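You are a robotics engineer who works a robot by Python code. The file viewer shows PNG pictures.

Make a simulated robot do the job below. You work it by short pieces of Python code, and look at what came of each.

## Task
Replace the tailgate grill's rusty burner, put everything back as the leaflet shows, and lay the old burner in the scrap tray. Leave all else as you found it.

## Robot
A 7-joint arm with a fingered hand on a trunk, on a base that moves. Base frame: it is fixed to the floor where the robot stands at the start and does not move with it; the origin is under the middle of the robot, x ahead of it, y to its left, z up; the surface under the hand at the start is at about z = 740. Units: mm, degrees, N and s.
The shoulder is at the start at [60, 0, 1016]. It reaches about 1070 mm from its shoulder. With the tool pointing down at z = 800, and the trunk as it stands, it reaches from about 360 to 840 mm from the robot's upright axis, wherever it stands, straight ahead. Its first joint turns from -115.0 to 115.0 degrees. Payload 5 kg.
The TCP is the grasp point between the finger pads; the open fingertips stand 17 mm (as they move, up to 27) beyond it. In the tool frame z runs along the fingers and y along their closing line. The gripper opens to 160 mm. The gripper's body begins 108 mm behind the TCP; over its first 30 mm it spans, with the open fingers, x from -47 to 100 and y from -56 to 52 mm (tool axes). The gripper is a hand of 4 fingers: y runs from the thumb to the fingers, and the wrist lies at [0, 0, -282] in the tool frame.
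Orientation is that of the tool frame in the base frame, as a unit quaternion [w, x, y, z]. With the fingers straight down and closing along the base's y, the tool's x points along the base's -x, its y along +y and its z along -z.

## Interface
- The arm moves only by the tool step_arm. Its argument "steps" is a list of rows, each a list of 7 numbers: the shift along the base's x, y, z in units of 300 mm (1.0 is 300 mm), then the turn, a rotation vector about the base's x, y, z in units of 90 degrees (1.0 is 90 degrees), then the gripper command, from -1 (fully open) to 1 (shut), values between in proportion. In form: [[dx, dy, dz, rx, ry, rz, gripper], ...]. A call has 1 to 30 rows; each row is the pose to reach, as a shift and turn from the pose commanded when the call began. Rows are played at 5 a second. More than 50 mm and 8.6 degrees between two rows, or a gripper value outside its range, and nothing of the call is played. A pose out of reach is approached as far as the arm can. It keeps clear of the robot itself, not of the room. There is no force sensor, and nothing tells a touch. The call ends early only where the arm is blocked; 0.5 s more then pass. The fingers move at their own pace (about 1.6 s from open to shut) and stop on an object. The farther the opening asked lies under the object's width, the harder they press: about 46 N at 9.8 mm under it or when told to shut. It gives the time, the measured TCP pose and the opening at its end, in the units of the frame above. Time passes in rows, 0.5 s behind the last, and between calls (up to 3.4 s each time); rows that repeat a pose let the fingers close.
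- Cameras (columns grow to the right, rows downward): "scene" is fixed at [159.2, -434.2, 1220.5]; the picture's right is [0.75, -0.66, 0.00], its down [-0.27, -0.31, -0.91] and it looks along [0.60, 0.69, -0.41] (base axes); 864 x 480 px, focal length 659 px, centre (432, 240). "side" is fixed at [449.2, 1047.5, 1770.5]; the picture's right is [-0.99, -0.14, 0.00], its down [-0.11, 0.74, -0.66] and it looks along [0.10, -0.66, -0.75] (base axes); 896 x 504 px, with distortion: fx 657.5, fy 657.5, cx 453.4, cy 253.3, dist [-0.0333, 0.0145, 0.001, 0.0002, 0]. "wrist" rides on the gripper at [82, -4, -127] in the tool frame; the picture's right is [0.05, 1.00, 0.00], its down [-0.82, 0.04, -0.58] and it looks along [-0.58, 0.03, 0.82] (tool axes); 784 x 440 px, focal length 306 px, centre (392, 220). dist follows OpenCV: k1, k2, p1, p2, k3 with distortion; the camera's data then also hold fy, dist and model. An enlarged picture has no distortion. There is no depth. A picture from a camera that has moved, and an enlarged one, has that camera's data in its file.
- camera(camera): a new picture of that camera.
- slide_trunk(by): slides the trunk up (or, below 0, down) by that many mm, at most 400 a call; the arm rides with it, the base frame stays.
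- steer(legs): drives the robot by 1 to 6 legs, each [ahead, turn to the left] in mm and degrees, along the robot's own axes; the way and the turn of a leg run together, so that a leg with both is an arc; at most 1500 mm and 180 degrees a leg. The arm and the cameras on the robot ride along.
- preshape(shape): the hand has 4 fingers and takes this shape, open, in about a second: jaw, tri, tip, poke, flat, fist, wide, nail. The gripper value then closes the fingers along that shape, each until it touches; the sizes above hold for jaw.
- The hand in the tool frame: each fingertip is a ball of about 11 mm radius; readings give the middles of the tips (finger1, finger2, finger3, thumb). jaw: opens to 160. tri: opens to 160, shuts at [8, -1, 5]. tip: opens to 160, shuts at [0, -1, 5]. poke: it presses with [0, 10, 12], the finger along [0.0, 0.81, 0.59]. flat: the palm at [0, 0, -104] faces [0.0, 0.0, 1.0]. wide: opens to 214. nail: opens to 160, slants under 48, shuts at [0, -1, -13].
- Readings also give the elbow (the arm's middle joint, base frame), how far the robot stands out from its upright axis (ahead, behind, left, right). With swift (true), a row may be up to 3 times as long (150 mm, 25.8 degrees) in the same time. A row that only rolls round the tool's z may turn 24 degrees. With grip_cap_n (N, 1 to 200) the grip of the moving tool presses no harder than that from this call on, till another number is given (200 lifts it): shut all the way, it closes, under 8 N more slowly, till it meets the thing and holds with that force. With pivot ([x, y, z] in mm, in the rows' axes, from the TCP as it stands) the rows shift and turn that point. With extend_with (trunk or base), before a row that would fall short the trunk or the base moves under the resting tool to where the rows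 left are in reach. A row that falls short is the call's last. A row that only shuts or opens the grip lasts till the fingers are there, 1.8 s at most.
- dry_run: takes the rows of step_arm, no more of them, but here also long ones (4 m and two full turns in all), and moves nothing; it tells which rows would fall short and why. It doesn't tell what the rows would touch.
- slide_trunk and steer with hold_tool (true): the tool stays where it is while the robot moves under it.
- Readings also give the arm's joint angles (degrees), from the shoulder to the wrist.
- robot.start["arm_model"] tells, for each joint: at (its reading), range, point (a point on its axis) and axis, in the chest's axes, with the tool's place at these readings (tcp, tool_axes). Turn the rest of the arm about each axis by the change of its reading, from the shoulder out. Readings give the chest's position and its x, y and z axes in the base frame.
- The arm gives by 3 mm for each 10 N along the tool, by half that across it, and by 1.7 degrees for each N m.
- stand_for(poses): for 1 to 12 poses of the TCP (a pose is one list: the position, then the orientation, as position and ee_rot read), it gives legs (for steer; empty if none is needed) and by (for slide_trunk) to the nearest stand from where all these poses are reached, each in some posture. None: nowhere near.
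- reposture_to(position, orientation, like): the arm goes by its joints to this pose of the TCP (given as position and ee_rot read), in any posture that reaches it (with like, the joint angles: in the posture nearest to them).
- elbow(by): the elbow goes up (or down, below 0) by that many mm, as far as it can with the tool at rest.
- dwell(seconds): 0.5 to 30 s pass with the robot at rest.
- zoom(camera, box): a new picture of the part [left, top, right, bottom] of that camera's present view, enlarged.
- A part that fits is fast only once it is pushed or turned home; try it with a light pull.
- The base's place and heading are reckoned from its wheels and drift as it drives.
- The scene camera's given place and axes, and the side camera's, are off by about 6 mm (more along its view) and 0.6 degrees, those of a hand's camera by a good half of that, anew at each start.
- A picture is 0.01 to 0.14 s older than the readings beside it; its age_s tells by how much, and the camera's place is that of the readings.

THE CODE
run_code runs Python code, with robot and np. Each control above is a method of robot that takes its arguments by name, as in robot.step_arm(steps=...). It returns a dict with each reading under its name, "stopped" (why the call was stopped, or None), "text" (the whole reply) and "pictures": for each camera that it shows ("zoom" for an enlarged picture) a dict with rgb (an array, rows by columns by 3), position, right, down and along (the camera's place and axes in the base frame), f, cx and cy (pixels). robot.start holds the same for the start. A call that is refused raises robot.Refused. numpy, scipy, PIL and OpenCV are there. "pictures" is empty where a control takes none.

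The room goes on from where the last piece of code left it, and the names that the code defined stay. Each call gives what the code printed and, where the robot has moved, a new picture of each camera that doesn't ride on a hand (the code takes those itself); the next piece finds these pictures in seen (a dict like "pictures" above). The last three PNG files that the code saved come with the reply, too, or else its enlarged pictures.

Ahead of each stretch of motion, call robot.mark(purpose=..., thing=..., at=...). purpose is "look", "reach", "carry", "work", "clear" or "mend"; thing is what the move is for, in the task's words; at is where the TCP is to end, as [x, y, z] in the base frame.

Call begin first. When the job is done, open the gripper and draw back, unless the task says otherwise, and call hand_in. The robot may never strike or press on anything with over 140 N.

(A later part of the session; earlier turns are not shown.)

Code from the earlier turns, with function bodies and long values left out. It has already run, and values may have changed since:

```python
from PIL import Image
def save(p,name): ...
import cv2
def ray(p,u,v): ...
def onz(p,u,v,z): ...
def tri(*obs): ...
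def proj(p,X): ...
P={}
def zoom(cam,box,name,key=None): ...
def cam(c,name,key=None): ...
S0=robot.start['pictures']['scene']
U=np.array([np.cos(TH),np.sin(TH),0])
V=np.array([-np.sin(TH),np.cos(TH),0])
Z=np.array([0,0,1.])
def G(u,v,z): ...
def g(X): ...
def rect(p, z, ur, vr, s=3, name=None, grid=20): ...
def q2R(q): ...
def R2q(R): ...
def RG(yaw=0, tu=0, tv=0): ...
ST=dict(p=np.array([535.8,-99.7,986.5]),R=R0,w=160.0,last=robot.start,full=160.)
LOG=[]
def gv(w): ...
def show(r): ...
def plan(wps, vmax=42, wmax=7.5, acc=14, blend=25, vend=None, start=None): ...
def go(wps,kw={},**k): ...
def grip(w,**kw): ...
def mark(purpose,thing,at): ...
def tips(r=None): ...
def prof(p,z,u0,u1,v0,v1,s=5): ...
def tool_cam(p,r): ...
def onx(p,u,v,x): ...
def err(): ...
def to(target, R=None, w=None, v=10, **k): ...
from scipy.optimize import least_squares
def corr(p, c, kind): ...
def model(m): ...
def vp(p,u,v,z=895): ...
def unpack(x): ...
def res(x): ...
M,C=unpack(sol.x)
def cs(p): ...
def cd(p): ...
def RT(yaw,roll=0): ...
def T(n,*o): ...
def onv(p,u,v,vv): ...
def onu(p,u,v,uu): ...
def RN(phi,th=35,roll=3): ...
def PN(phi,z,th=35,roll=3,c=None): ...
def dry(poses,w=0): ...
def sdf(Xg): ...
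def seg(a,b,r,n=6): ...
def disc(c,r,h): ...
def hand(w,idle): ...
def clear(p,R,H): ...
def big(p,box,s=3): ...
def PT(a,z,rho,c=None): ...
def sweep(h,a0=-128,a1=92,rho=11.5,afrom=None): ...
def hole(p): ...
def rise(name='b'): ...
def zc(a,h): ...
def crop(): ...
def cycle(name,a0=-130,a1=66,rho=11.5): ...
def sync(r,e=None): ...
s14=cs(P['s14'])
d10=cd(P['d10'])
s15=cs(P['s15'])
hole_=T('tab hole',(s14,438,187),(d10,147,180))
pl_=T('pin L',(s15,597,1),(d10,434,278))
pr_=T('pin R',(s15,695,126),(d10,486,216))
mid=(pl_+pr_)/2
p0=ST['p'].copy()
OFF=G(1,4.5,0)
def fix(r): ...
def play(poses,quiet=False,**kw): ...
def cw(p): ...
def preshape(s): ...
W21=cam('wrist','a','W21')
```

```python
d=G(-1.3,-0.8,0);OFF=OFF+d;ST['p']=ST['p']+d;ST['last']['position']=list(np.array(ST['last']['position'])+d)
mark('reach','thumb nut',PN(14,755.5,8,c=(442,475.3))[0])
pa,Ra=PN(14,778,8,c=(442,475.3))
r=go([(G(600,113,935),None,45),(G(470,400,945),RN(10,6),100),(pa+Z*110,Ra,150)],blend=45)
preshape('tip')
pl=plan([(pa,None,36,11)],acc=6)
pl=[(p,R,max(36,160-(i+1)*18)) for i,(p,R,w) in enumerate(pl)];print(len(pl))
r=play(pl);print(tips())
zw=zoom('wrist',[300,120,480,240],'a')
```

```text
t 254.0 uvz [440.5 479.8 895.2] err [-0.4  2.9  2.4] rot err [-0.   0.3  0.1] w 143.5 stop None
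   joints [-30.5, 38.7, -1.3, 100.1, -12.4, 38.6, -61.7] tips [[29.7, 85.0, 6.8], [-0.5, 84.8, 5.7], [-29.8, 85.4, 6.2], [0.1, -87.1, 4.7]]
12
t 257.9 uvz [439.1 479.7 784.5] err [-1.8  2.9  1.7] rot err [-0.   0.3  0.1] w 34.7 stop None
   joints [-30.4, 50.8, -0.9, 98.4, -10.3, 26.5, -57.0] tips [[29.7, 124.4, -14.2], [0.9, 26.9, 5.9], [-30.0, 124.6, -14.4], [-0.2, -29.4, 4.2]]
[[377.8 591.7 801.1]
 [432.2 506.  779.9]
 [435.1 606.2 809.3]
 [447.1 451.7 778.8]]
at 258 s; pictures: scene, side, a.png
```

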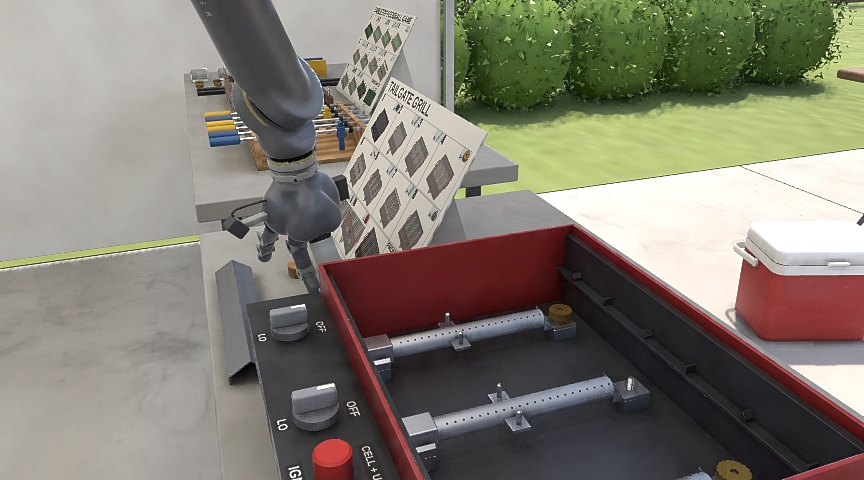

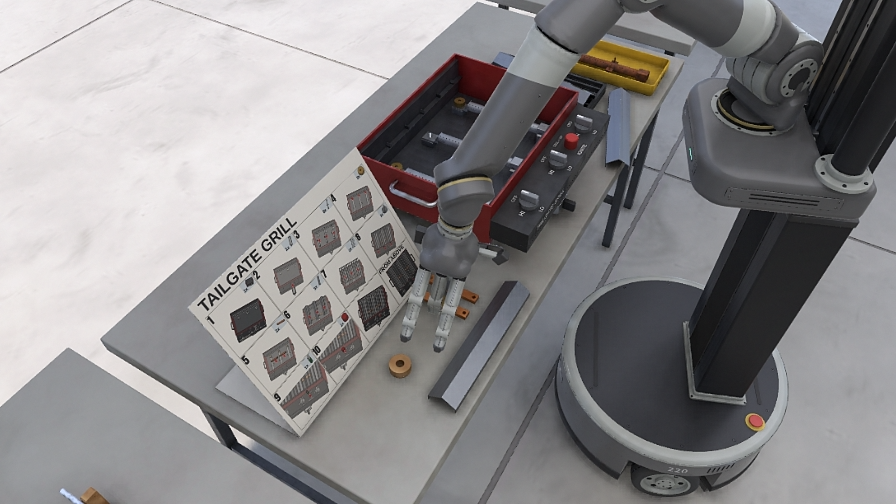

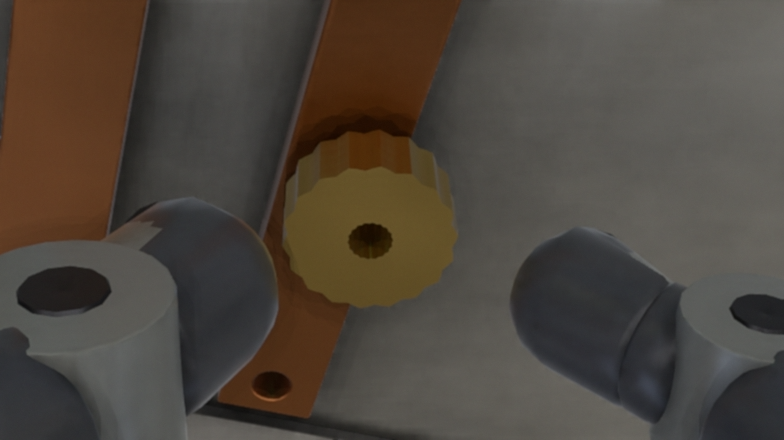

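```python
n=g(onz(cw(zw),371,240,758.4));print(n)
p,R=PN(14,755.3,8,c=(n[0]-0.8,n[1]+0.3))
r=to(p,R,33,v=9);print(tips())
r=play([(ST['p'],ST['R'],10)],grip_cap_n=20);print(tips())
zoom('wrist',[300,140,480,260],'a')
mark('carry','thumb nut',PN(20,825,8)[0])
r=go([(ST['p']+Z*20,None,None,8)]);print(tips())
zoom('wrist',[300,140,480,260],'b')
```

```text
[443.5 479.4 758.4]
t 258.9 uvz [441.2 480.4 761. ] err [-2.2  2.   2.7] rot err [-0.2  0.3  0.1] w 33.9 stop None
   joints [-30.3, 53.7, -1.0, 97.0, -10.1, 24.8, -56.2] tips [[29.9, 124.1, -15.6], [0.9, 26.9, 5.9], [-30.0, 124.6, -14.4], [0.4, -28.4, 3.9]]
[[379.7 591.9 778.7]
 [434.3 506.6 756.4]
 [437.3 606.9 785.5]
 [448.4 453.1 755.7]]
t 260.0 uvz [441.5 480.2 760.6] err [-1.9  1.8  2.3] rot err [-0.2  0.3  0.1] w 20.0 stop None
   joints [-30.4, 53.7, -1.1, 97.0, -10.2, 24.8, -56.2] tips [[29.5, 114.3, -6.6], [-0.4, 19.4, 6.7], [-30.9, 112.8, -5.9], [0.6, -23.1, 3.5]]
[[383.9 583.  769. ]
 [437.8 499.6 755. ]
 [442.4 596.2 776.2]
 [447.1 458.  755.9]]
t 261.1 uvz [439.9 478.  780.5] err [-3.5 -0.3  2.2] rot err [-0.   0.3  0.1] w 19.7 stop None
   joints [-30.1, 51.1, -0.7, 98.3, -10.6, 26.2, -56.7] tips [[30.4, 99.8, 1.6], [-0.4, 19.4, 6.7], [-30.4, 101.2, 2.3], [0.7, -22.1, 3.9]]
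[[385.9 567.3 780. ]
 [436.2 497.4 774.9]
 [444.1 583.4 787.6]
 [445.2 456.8 775.4]]
at 261 s; pictures: scene, side, a.png, b.png
```

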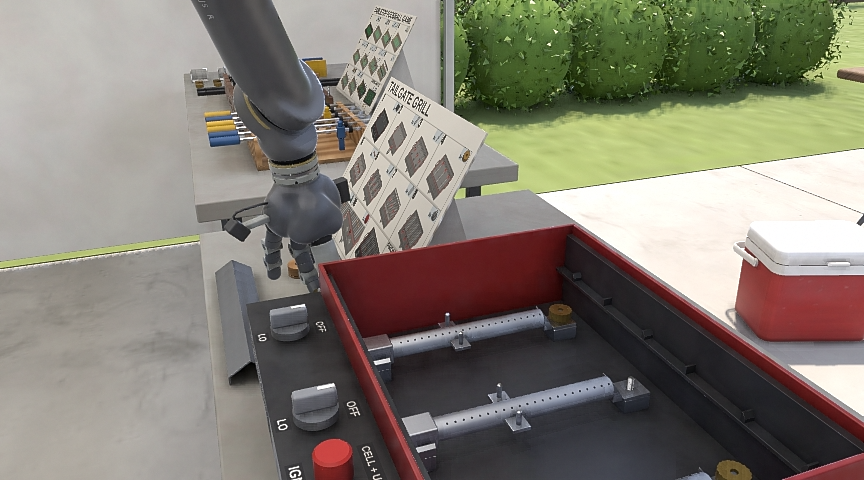

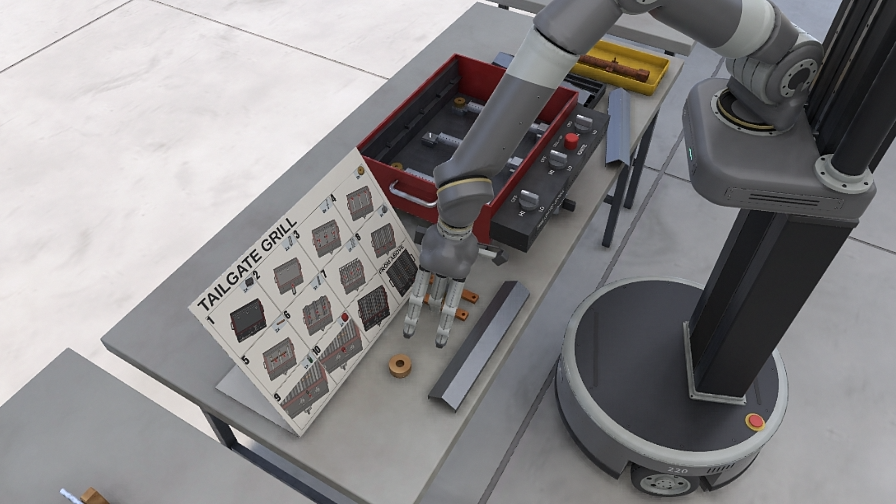

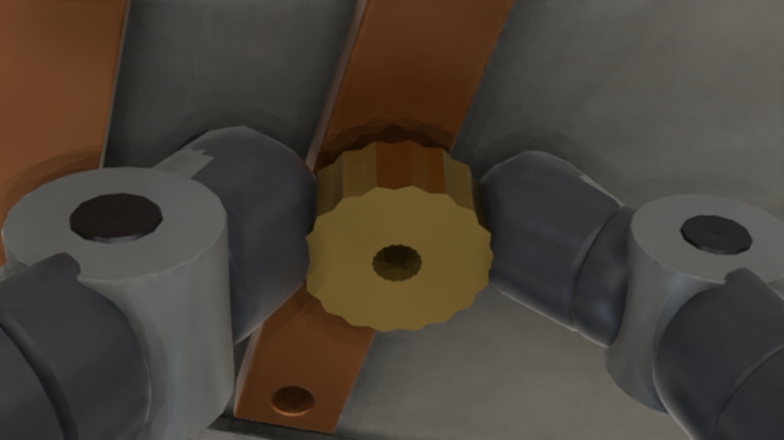

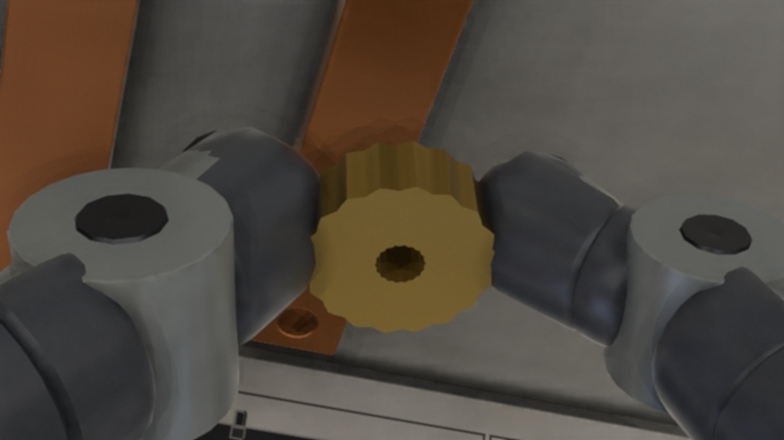

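```python
pa,Ra=PN(24,836,8,c=(682.8,113.7))
pl=plan([(G(440,475,930),None,None,34),(G(650,125,940),Ra,None,42),(pa+Z*30,None,None,26),(pa,None,None,7)],acc=11,blend=35)
print(len(pl));r=play(pl);print(tips())
zoom('scene',[595,347,667,407],'a','n1')
zoom('wrist',[320,150,460,245],'b','n2')
zoom('side',[400,105,460,155],'c','n3')
```

```text
24
t 266.3 uvz [680.1 117.2 844. ] err [-1.4  2.2  3.2] rot err [-0.1  0.3  0.1] w 19.2 stop None
   joints [18.3, 48.5, 5.0, 90.6, -7.6, 40.3, -121.1] tips [[29.4, 96.9, 3.2], [-0.4, 19.4, 6.7], [-30.2, 96.4, 3.9], [0.7, -22.1, 3.9]]
[[613.7 193.7 842. ]
 [673.1 135.7 838.4]
 [667.9 217.4 849.2]
 [689.   97.2 838.9]]
at 266 s; pictures: scene, side, a.png, b.png, c.png
```

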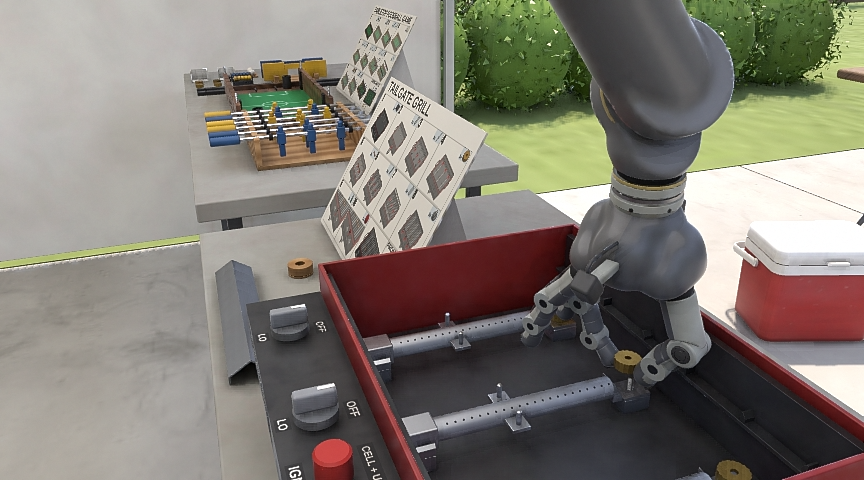

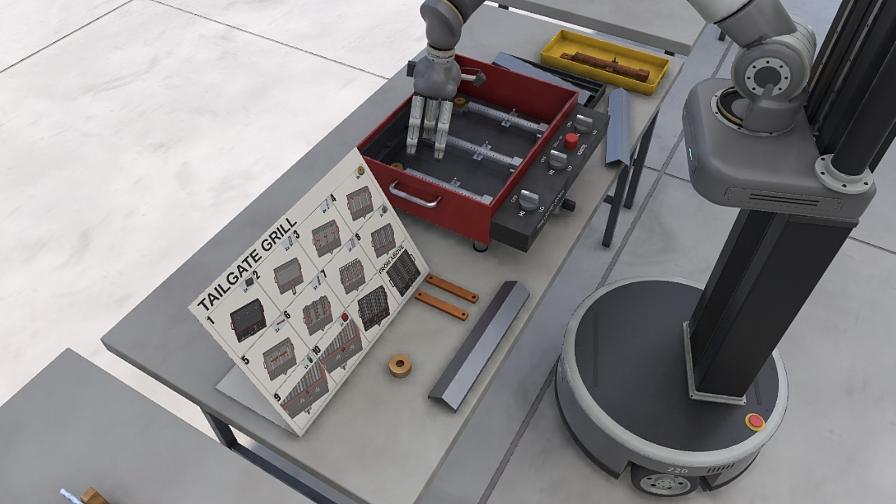

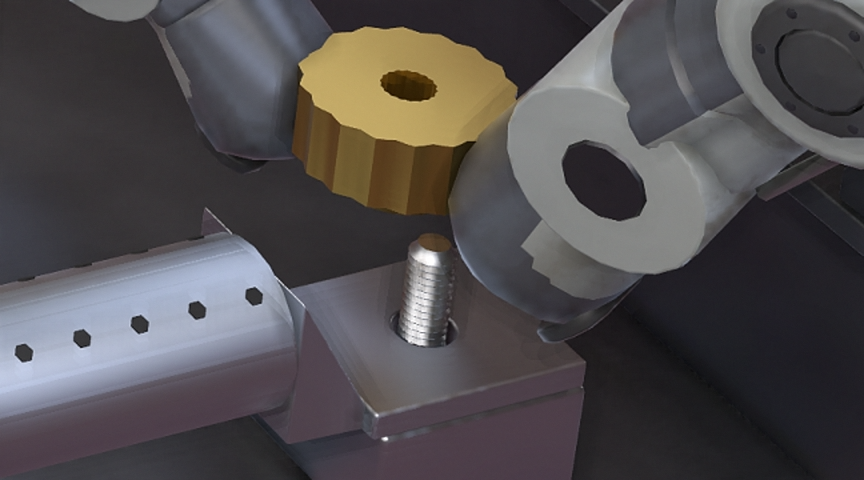

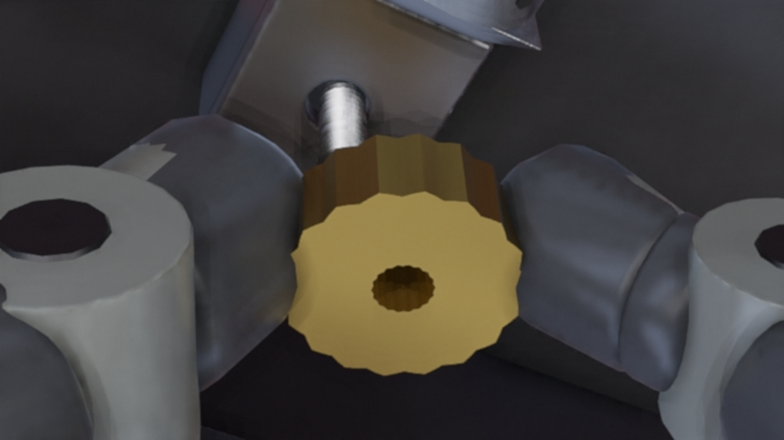

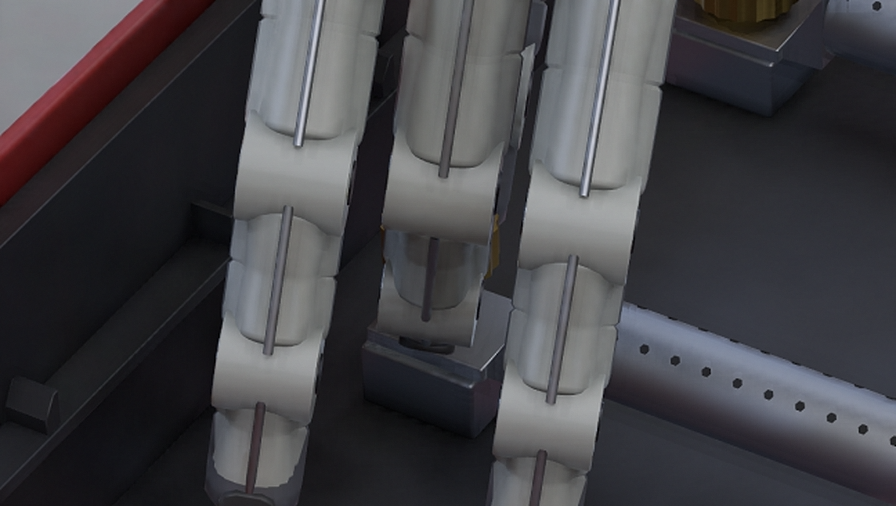

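```python
def nutpos(sn,su,sv,wn,wu,wv,fu,fv):
    w=cw(P[wn]);f=onz(w,fu,fv,813.5);d=G(683.7,113.7,813.5)-f;print('wrist bias',g(d));w['position']=w['position']+d
    return T('nut hole',(cs(P[sn]),su,sv),(w,wu,wv))
n=nutpos('n1',409,86,'n2',403,288,340,103)
print('by scene alone at the arm height',g(onz(cs(P['n1']),409,86,844-2.2)),'stud top px',proj(cs(P['n1']),G(683.7,113.7,822.4)))
```

```text
wrist bias [3.3 2.2 0. ]
nut hole [685.3 122.4 840.1] [1.0, 1.0]
by scene alone at the arm height [682.2 120.  841.8] stud top px [[431.1 241.6]]
at 266 s; pictures: none, as the robot has not moved
```

```python
r=go([(ST['p']+G(-0.5,-7.5,-4.5),None,None,4)],acc=4);print(tips())
zoom('scene',[595,347,667,407],'a','n1')
zoom('wrist',[320,150,460,245],'b','n2')
```

```text
t 267.4 uvz [679.6 108.2 837.4] err [-1.4  0.6  1.1] rot err [0.1 0.2 0.1] w 19.2 stop None
   joints [19.2, 48.9, 5.2, 90.8, -7.5, 39.7, -121.7] tips [[29.4, 96.9, 3.2], [-0.4, 19.4, 6.7], [-30.2, 96.4, 3.9], [0.7, -22.1, 3.9]]
[[613.2 184.7 835.5]
 [672.6 126.7 831.9]
 [667.4 208.4 842.9]
 [688.5  88.2 832.2]]
at 267 s; pictures: scene, side, a.png, b.png
```

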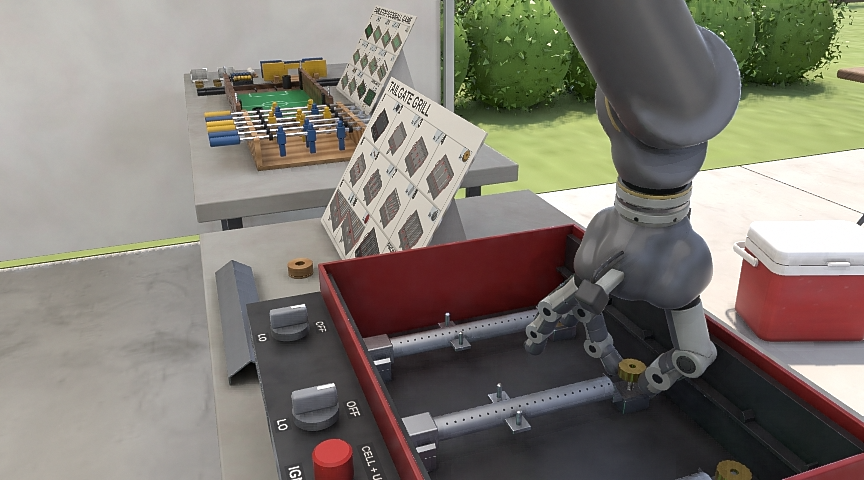

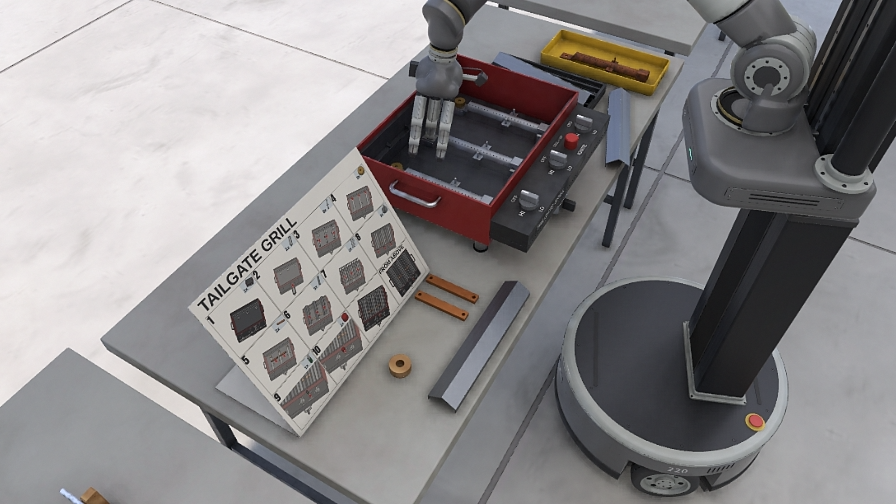

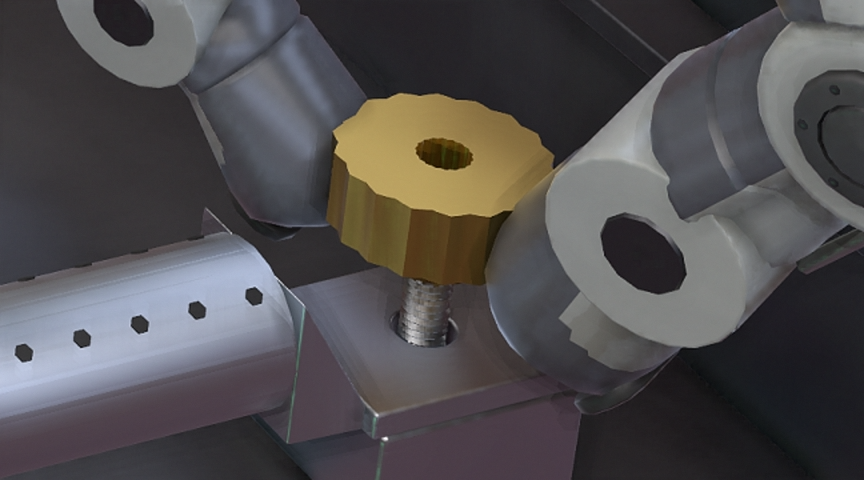

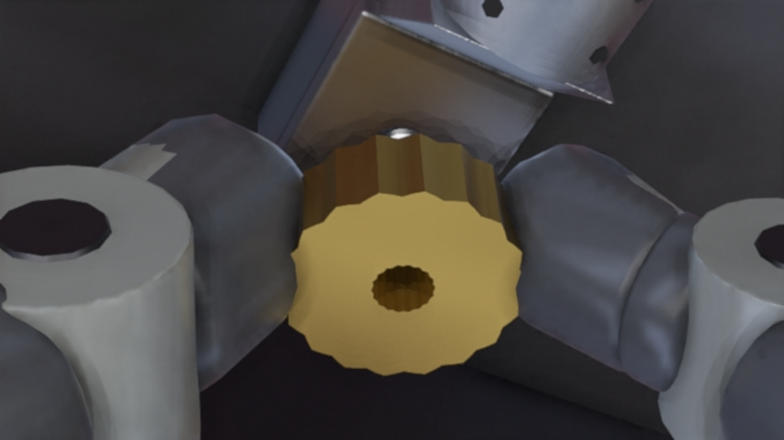

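```python
n=nutpos('n1',444,154,'n2',403,288,400,148)
for z in (833,834,835,836): print(z,g(onz(cs(P['n1']),444,154,z)))
print('baseline on stud',g(onz(cs(P['nut0']),434,166,824.2)))
```

```text
wrist bias [2.6 0.6 0. ]
nut hole [685.9 114.9 834.7] [1.1, 1.1]
833 [686.2 116.5 833. ]
834 [685.2 115.4 834. ]
835 [684.2 114.2 835. ]
836 [683.2 113.  836. ]
baseline on stud [683.8 113.5 824.2]
at 267 s; pictures: none, as the robot has not moved
```

```python
def nut2(sn,su,sv,wn,wu,wv,fu,fv):
    w=cw(P[wn]);f=onz(w,fu,fv,813.5);w['position']=w['position']+G(683.7,113.7,813.5)-f
    o,d=ray(w,wu,wv);nrm=np.cross(d,Z);so,sd=ray(cs(P[sn]),su,sv)
    X=so+sd*((o-so)@nrm)/(sd@nrm);print('plane fix',g(X),'wrist ray at that height',g(onz(w,wu,wv,X[2])));return g(X)
for fu in (398,400,402): nut2('n1',444,154,'n2',403,288,fu,148)
A=big(P['n2'],(340,100,470,170),6);Image.fromarray(A).save('a.png')
```

```text
plane fix [682.9 112.7 836.3] wrist ray at that height [685.9 114.4 836.3]
plane fix [682.5 112.1 836.8] wrist ray at that height [685.6 114.  836.8]
plane fix [682.  111.6 837.2] wrist ray at that height [685.4 113.6 837.2]
at 267 s; pictures: a.png
```

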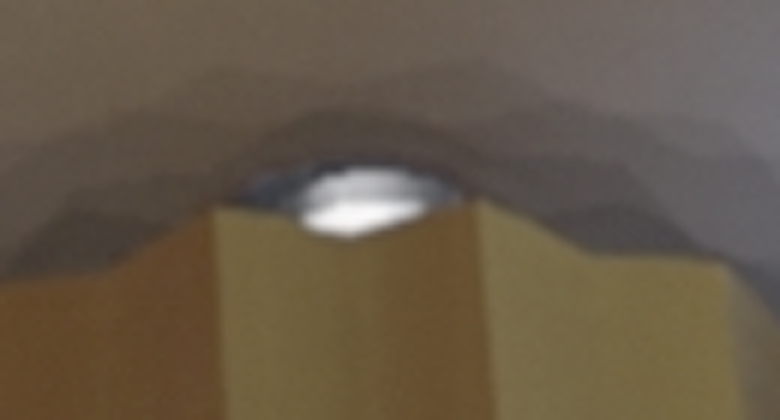

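```python
r=go([(ST['p']+G(0.3,0.5,-8),None,None,2.5)],acc=3);print(tips())
h=rise('a')
zoom('wrist',[320,150,460,245],'b','n2')
```

```text
t 268.6 uvz [679.  109.1 835.6] err [-2.3  1.1  7.3] rot err [-0.1 -0.   0.1] w 19.6 stop None
   joints [19.3, 49.3, 5.3, 90.7, -7.4, 39.1, -121.5] tips [[29.4, 96.9, 3.2], [-0.4, 19.4, 6.7], [-30.2, 96.4, 3.9], [0.7, -22.1, 3.9]]
[[612.6 185.7 833.2]
 [672.  127.6 830. ]
 [666.8 209.3 840.8]
 [687.9  89.1 830.5]]
score 63 side -5.9 px, rise 7.88 mm
at 269 s; pictures: scene, side, a.png, b.png
```

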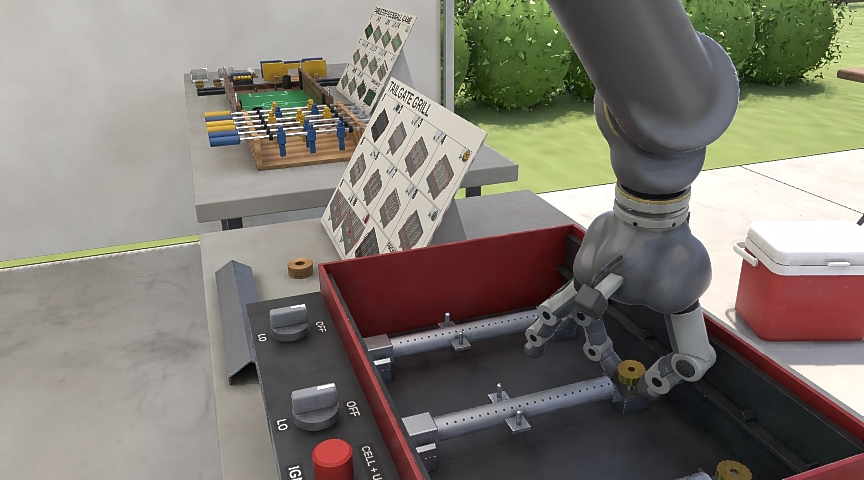

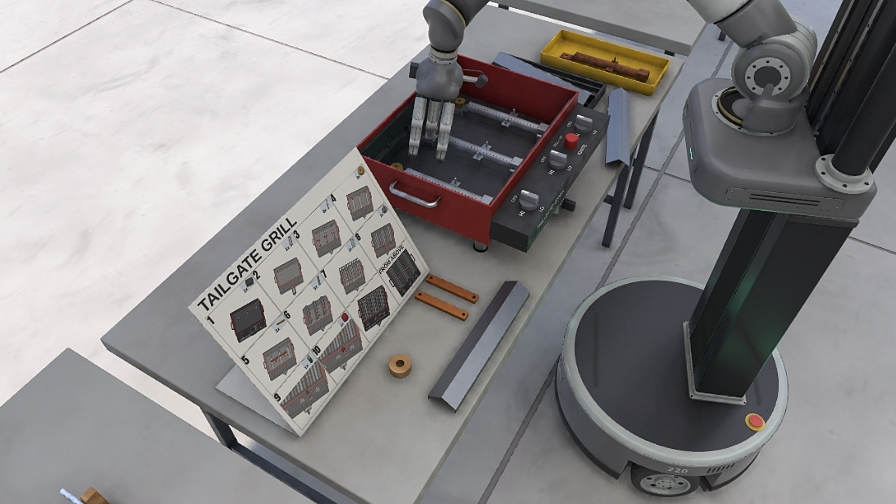

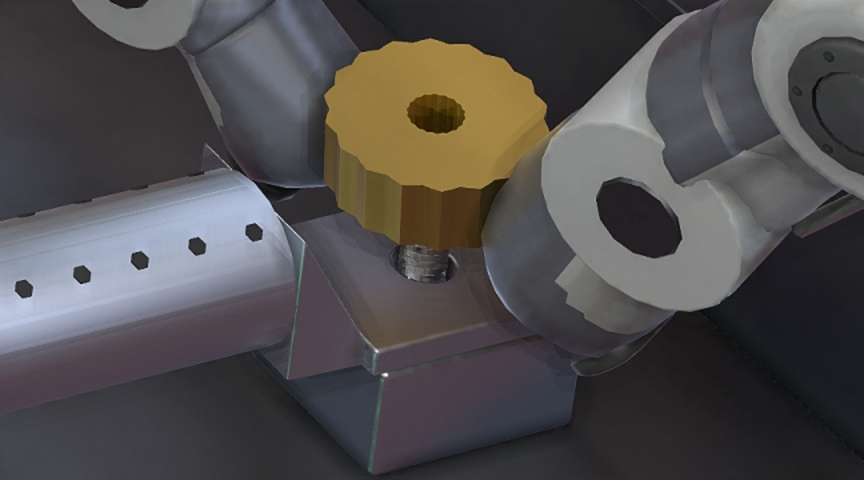

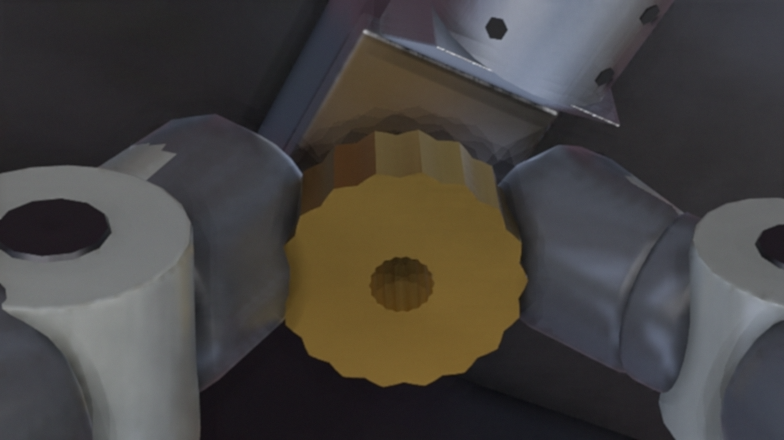

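```python
mark('mend','thumb nut',ST['p']+Z*8)
r=go([(ST['p']+Z*8.5,None,None,3)],acc=3);print(tips())
zoom('scene',[595,347,667,407],'a','n1')
zoom('wrist',[320,150,460,245],'b','n2')
W22=cam('wrist','c','W22')
```

```text
t 269.7 uvz [677.7 110.2 840.7] err [-3.6  2.2  3.9] rot err [-0.1  0.3  0.1] w 19.3 stop None
   joints [19.2, 48.7, 5.3, 90.9, -7.7, 39.7, -121.4] tips [[29.4, 96.9, 3.2], [-0.4, 19.4, 6.7], [-30.2, 96.4, 3.9], [0.7, -22.1, 3.9]]
[[611.3 186.7 838.7]
 [670.7 128.7 835.1]
 [665.5 210.4 845.9]
 [686.6  90.3 835.6]]
at 270 s; pictures: scene, side, a.png, b.png, c.png
```

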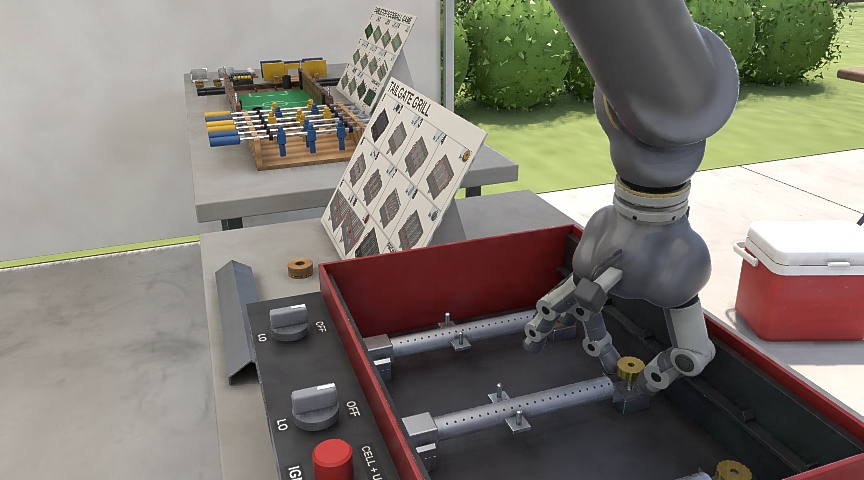

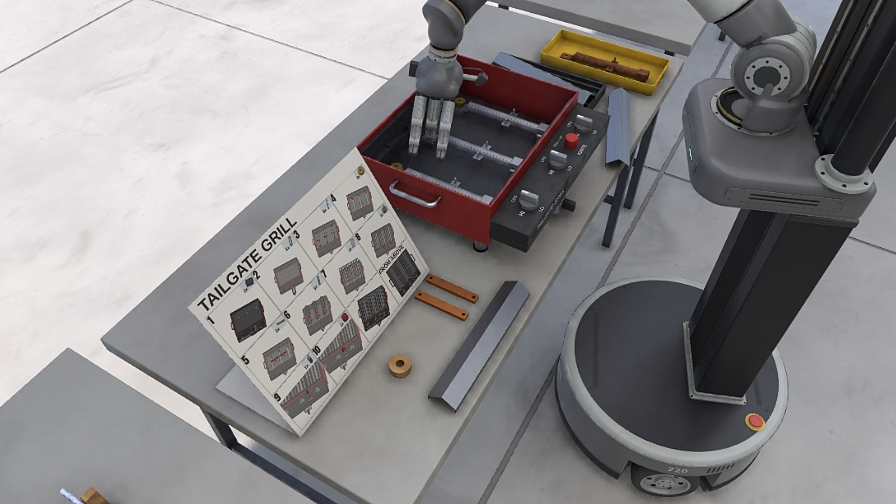

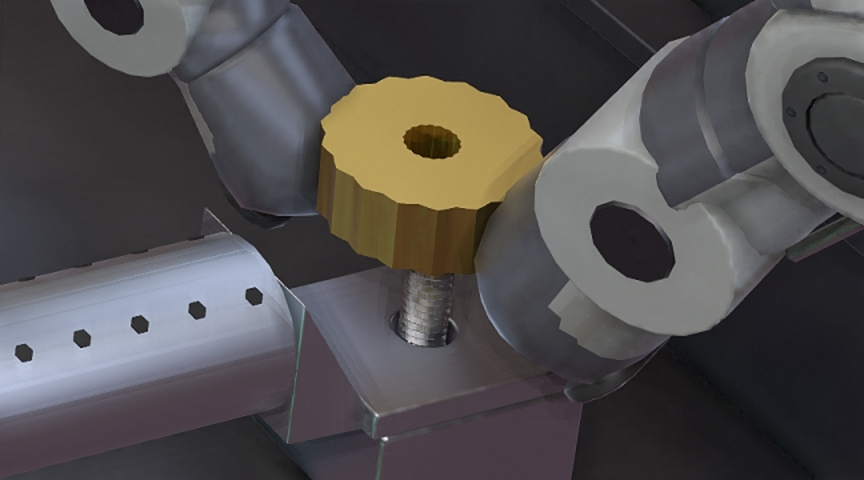

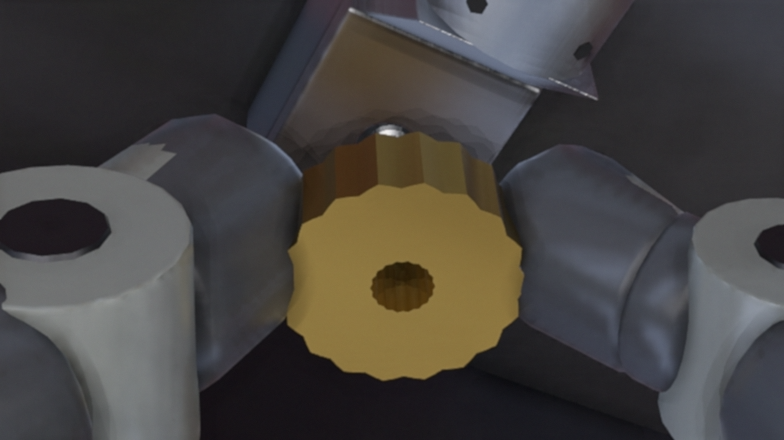

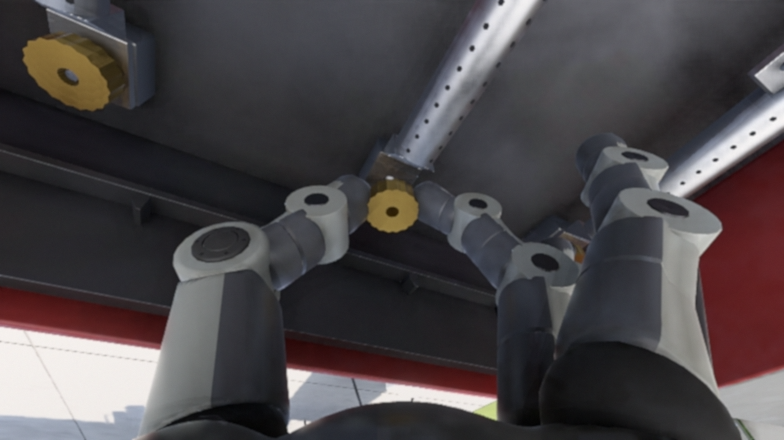

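```python
def tops(p,seed):
    a=cv2.GaussianBlur(p['rgb'],(0,0),0.8).astype(np.float32)
    gx=cv2.Sobel(a,cv2.CV_32F,1,0)/8;gy=cv2.Sobel(a,cv2.CV_32F,0,1)/8
    e=np.sqrt((gx**2+gy**2).sum(2))
    from scipy import ndimage as ni
    yel=(a[...,0]>a[...,2]*1.35)&(a[...,0]>80)
    m=ni.binary_opening((e<3.2)&yel,iterations=3)
    lab,_=ni.label(m);m=lab==lab[seed[1],seed[0]]
    m=ni.binary_fill_holes(m)
    big_=ni.binary_dilation(m,iterations=8)
    mk=np.zeros(m.shape,np.int32);mk[~big_]=1;mk[m]=2
    ws=cv2.watershed(cv2.GaussianBlur(p['rgb'],(0,0),0.8),mk)
    m=(ws==2).astype(np.uint8);m=cv2.dilate(m,np.array([[0,1,0],[1,1,1],[0,1,0]],np.uint8))
    c=max(cv2.findContours(m,cv2.RETR_EXTERNAL,cv2.CHAIN_APPROX_NONE)[0],key=len)
    hull=cv2.approxPolyDP(cv2.convexHull(c),1.3,True)[:,0].astype(float)
    return hull
def draw(p,pts):
    a=p['rgb'].copy()
    for x,y in pts: cv2.circle(a,(int(round(x)),int(round(y))),2,(255,0,0),-1)
    return a
h0=tops(P['nut0'],(390,150));h1=tops(P['n1'],(380,130));h2=tops(P['n2'],(340,290))
rr=np.array([g(onz(cs(P['nut0']),x,y,824.2)) for x,y in h0])
sol=least_squares(lambda x:np.hypot(rr[:,0]-x[0],rr[:,1]-x[1])-x[2],[683.7,113.7,13],loss='soft_l1',f_scale=0.1);print(np.round(sol.x,2).tolist(),np.round(sol.fun,2).tolist())
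RNUT=sol.x[2];AX=sol.x[:2].copy()
Image.fromarray(np.hstack([draw(P['nut0'],h0)[50:330,290:590],draw(P['n1'],h1)[30:310,290:590],draw(P['n2'],h2)[120:400,260:560]])).resize((1350,420)).save('a.png')
```

```text
[684.02, 113.58, 13.39] [-0.05, -0.03, 0.06, -0.06, 0.08, 0.03, 0.04, -0.03, -0.05, -0.06, 0.1, -0.03, -0.1, 0.08, 0.06, 0.07, -0.05, -0.04]
at 270 s; pictures: a.png
```

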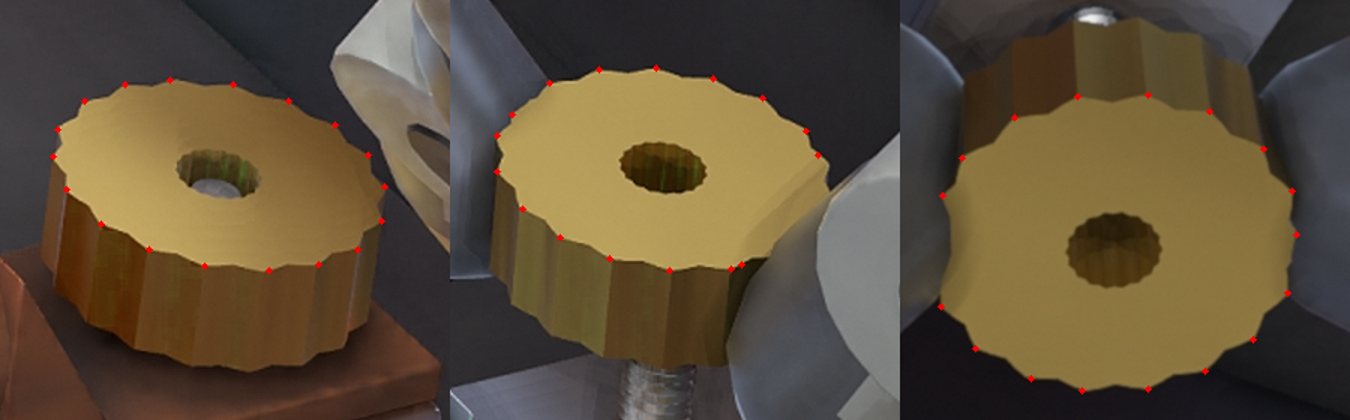

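```python
ps=zoom('scene',[700,440,772,480],'b','rn');pw=zoom('wrist',[10,20,150,120],'c','rnw')
def plane_hit(p,pts,c,n):
    out=[]
    for x,y in pts:
        o,d=ray(p,x,y);out.append(o+d*((c-o)@n)/(d@n))
    return np.array(out)
sx=proj(ps,onz(S0,724,466,824.2))[0].astype(int);print(sx)
hs=tops(ps,tuple(sx));rr=np.array([g(onz(cs(ps),x,y,824.2)) for x,y in hs if y<478])
sol=least_squares(lambda x:np.hypot(rr[:,0]-x[0],rr[:,1]-x[1])-RNUT,[683.7,-26],loss='soft_l1',f_scale=0.1);RN_=sol.x;print('right nut',RN_,np.round(sol.fun,1))
TAB=[onz(cs(P['n1']),376,416,813.5),onz(cs(P['n1']),291,290,813.5)];print([g(x) for x in TAB])
```

```text
[288 312]
right nut [683.7 -26.4] [-0.  -0.1 -0.  -0.   0.   0.   0.  -0.  -0.  -0.   0.1 -0.  -0. ]
[array([664.6,  96.1, 813.5]), array([669.5, 121.2, 813.5])]
at 270 s; pictures: b.png, c.png
```

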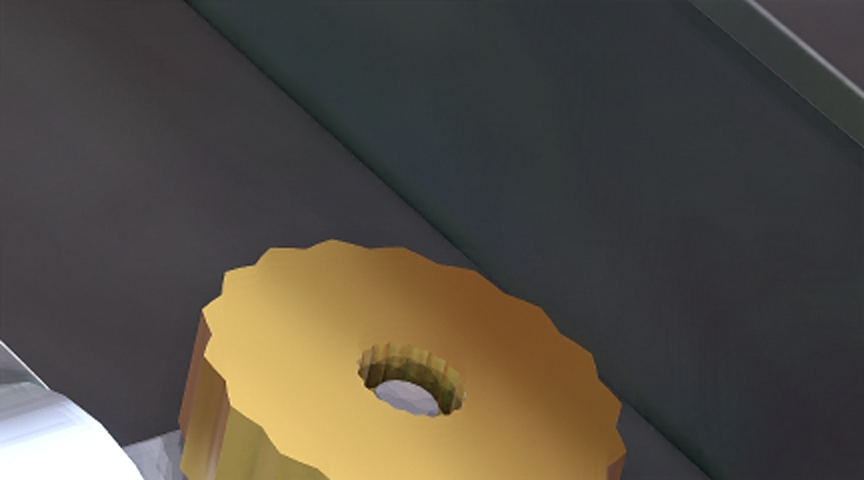

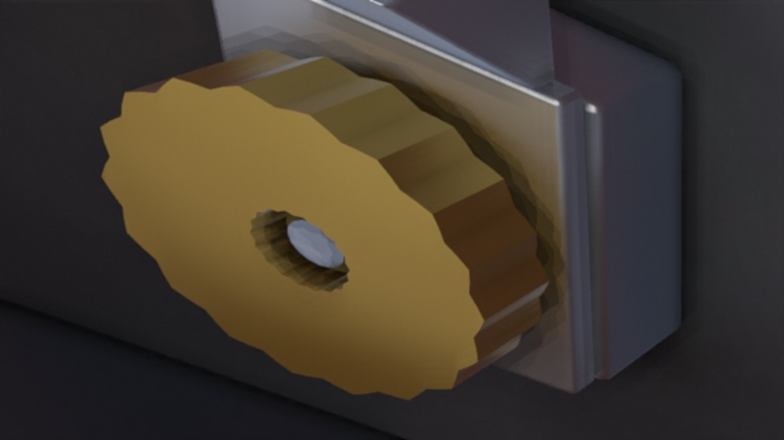

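```python
def fitnut(sp,sh,wp,wh,ties,x0=(684,114,836)):
    def f(x):
        c=G(*x[:3]);n=Z+U*x[3]+V*x[4];n/=np.linalg.norm(n)
        o=[]
        o+=list((np.linalg.norm(plane_hit(cs(sp),sh,c,n)-c,axis=1)-RNUT)/0.08)
        w=cw(wp);w['position']=w['position']+G(*x[5:8])
        o+=list((np.linalg.norm(plane_hit(w,wh,c,n)-c,axis=1)-RNUT)/0.08)
        for p,u,v,X in ties:
            q=cw(p);q['position']=q['position']+G(*x[5:8]);oo,d=ray(q,u,v);e=X-oo;o+=list((e-d*(e@d))/0.4)
        o+=list(x[5:8]/4)
        return np.array(o)
    s=least_squares(f,[*x0,0,0,0,0,0],loss='soft_l1');x=s.x
    J=s.jac;sd=np.sqrt(np.diag(np.linalg.inv(J.T@J)))
    print('top centre',np.round(x[:3],2).tolist(),'+-',np.round(sd[:3],2).tolist(),'tilt u,v deg',np.degrees(x[3:5]).round(1),'bottom',np.round(x[:3]-10.5*np.array([x[3],x[4],1]),2).tolist(),'wrist shift',x[5:8],'rms',np.sqrt((s.fun**2).mean()).round(2))
    return x
ties=[(P['rnw'],299,250,G(*RN_,824.2)),(P['n2'],352,9,TAB[0])]
x=fitnut(P['n1'],h1,P['n2'],h2,ties)
x=fitnut(P['n1'],h1,P['n2'],h2,ties[:1])
x=fitnut(P['n1'],h1,P['n2'],h2,ties[1:])
```

```text
top centre [679.97, 111.6, 839.57] +- [0.29, 0.36, 0.3] tilt u,v deg [-3.9 -1.8] bottom [680.68, 111.93, 829.07] wrist shift [ 0.2 -0.6  1.8] rms 2.13
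top centre [680.23, 111.92, 839.3] +- [0.29, 0.36, 0.3] tilt u,v deg [-4.  -1.8] bottom [680.95, 112.26, 828.8] wrist shift [ 0.4 -0.4  1.6] rms 1.83
top centre [677.79, 108.89, 841.85] +- [0.71, 0.88, 0.74] tilt u,v deg [-3.7 -1.6] bottom [678.46, 109.18, 831.35] wrist shift [-1.8 -3.3  3.9] rms 2.16
at 270 s; pictures: none, as the robot has not moved
```

```python
print(clear(*PN(20,825,3.7),hand(24,2)))
def pivot_move(point,target,Rn):
    # commanded pose that turns the tool to Rn and takes the given true point to target
    pm=np.array(ST['last']['position']);dR=Rn*ST['R'].inv()
    return ST['p']+(target-point)+(point-pm)-dR.apply(point-pm)
Rn=RN(21,3.7)
p=pivot_move(G(681.1,112.4,828.7),G(684.0,113.6,825.3),Rn)
r=go([(p,Rn,None,3)],kw=dict(grip_cap_n=32),acc=3,wmax=2);print(tips())
def look_nut():
    zoom('scene',[595,347,667,407],'a','n1');zoom('wrist',[320,150,460,245],'b','n2')
    w=cw(robot.camera(camera='wrist')['pictures']['wrist']);c=proj(w,G(*RN_,824.2))[0]
    bx=[max(0,c[0]-70),max(0,c[1]-50)];pw=zoom('wrist',[int(bx[0]),int(bx[1]),int(bx[0])+140,int(bx[1])+100],'c','rnw')
look_nut()
```

```text
{'finger': (1.3, 5), 'thumb': (1.1, 5), 'idle1': (20.8, 10), 'idle3': (13.9, 9), 'cam': (99.4, 13)}
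t 278.0 uvz [682.9 111.7 834.6] err [-2.  2.  1.] rot err [ 0.1 -0.   0.3] w 19.0 stop None
   joints [16.7, 51.4, 3.0, 85.5, -9.8, 46.8, -119.3] tips [[29.7, 94.4, 3.9], [-0.4, 19.4, 6.7], [-29.5, 93.6, 5.3], [0.0, -21.8, 3.4]]
[[620.9 189.  833.8]
 [676.4 130.4 829. ]
 [676.3 209.8 836.3]
 [691.   91.7 830. ]]
at 278 s; pictures: scene, side, a.png, b.png, c.png
```

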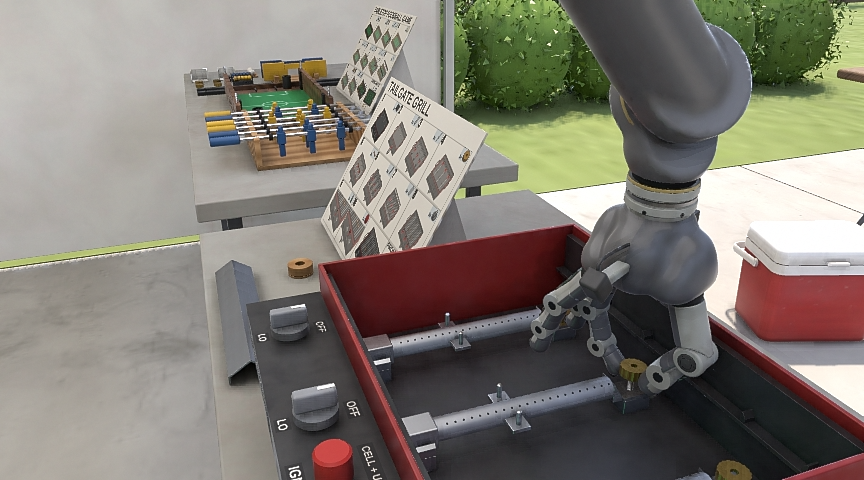

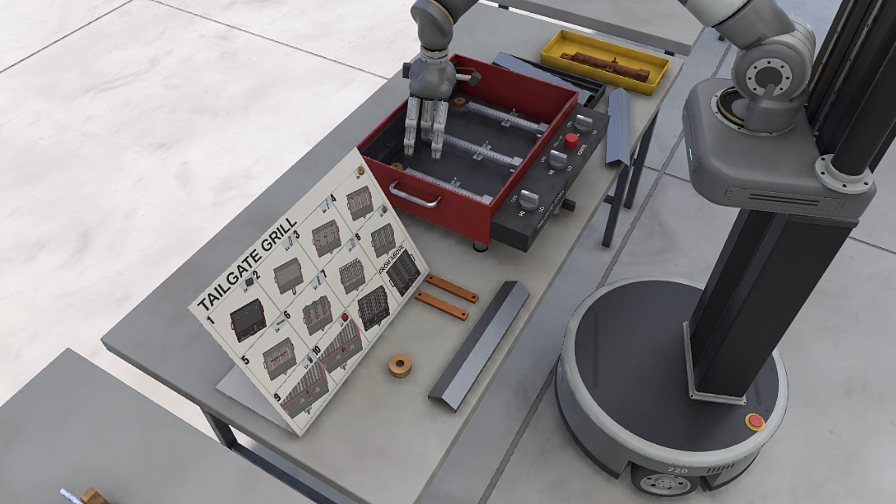

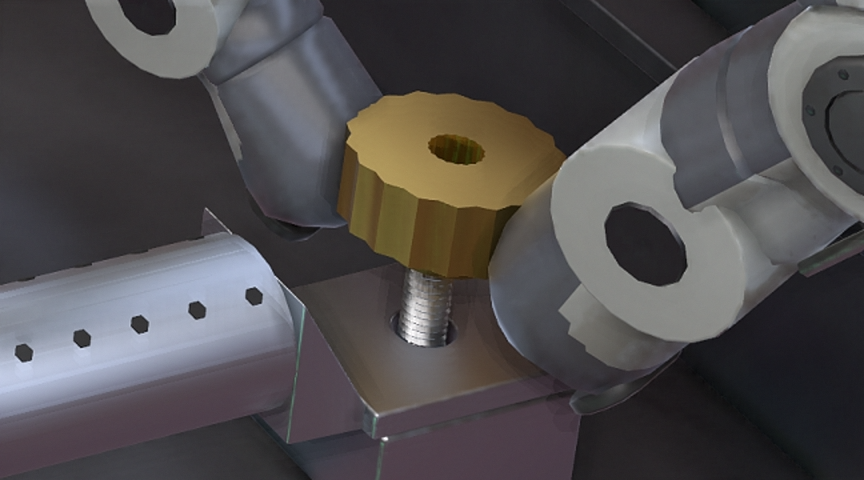

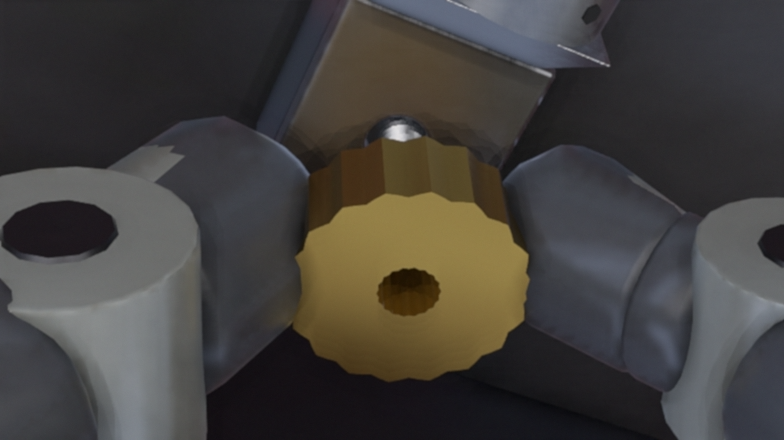

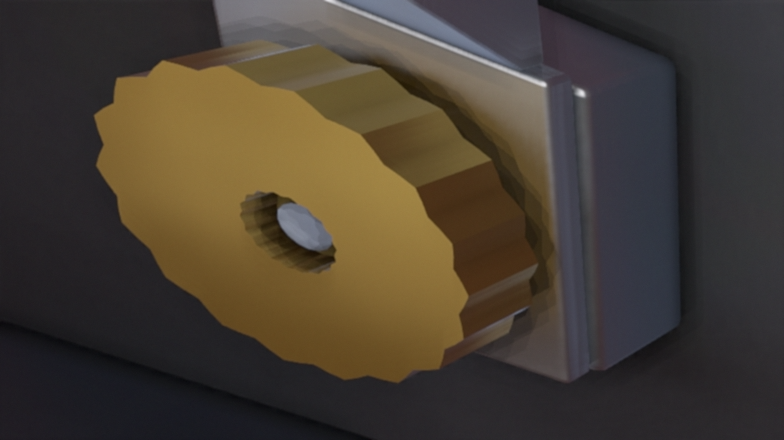

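```python
h1=tops(P['n1'],(390,135));h2=tops(P['n2'],(345,290))
x=fitnut(P['n1'],h1,P['n2'],h2,[(P['rnw'],288,232,G(*RN_,824.2))])
Image.fromarray(np.hstack([draw(P['n1'],h1)[30:310,290:590],draw(P['n2'],h2)[120:400,260:560]])).resize((900,420)).save('a.png')
print([g(onz(cs(P['n1']),456,149,z)) for z in (833,834,835,836)])
```

```text
top centre [685.67, 113.92, 835.57] +- [0.32, 0.39, 0.33] tilt u,v deg [2.  1.2] bottom [685.3, 113.69, 825.07] wrist shift [-0.1 -1.2 -0. ] rms 3.24
[array([688.2, 116.9, 833. ]), array([687.2, 115.7, 834. ]), array([686.2, 114.6, 835. ]), array([685.3, 113.4, 836. ])]
at 278 s; pictures: a.png
```

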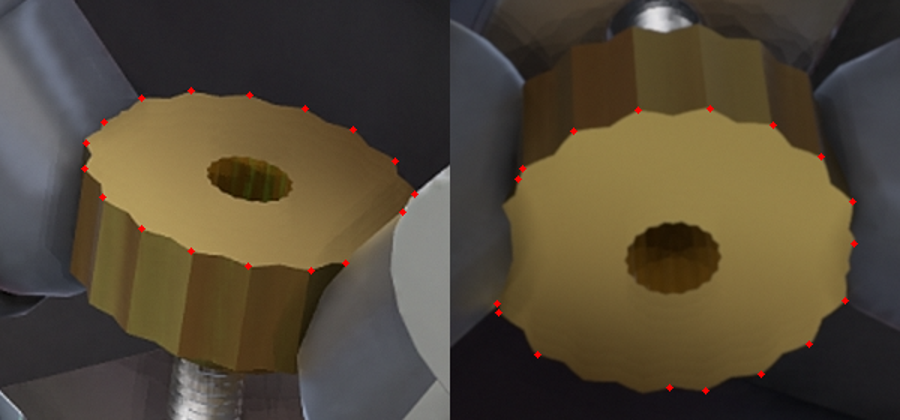

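```python
mark('carry','thumb nut',PN(21,825,5.5)[0])
Rn=RN(21,5.5)
p=pivot_move(G(685.3,113.7,825.1),G(684.0,113.6,823.0),Rn)
r=play([(ST['p']+(p-ST['p'])*0.6,RN(21,4.8),10),(p,Rn,10)]);print(tips())
look_nut()
h1=tops(P['n1'],(385,150));h2=tops(P['n2'],(345,290))
```

```text
t 278.6 uvz [682.3 112.1 832.9] err [-1.   2.6  1.5] rot err [-0.1  0.5 -0.1] w 19.0 stop None
   joints [17.2, 50.7, 3.4, 87.5, -8.8, 44.1, -118.7] tips [[29.7, 94.4, 3.9], [-0.4, 19.4, 6.7], [-29.5, 93.6, 5.3], [0.0, -21.8, 3.4]]
[[620.8 189.8 831.5]
 [676.1 130.9 827.3]
 [676.3 210.2 835.3]
 [690.4  92.1 828.3]]
at 279 s; pictures: scene, side, a.png, b.png, c.png
```

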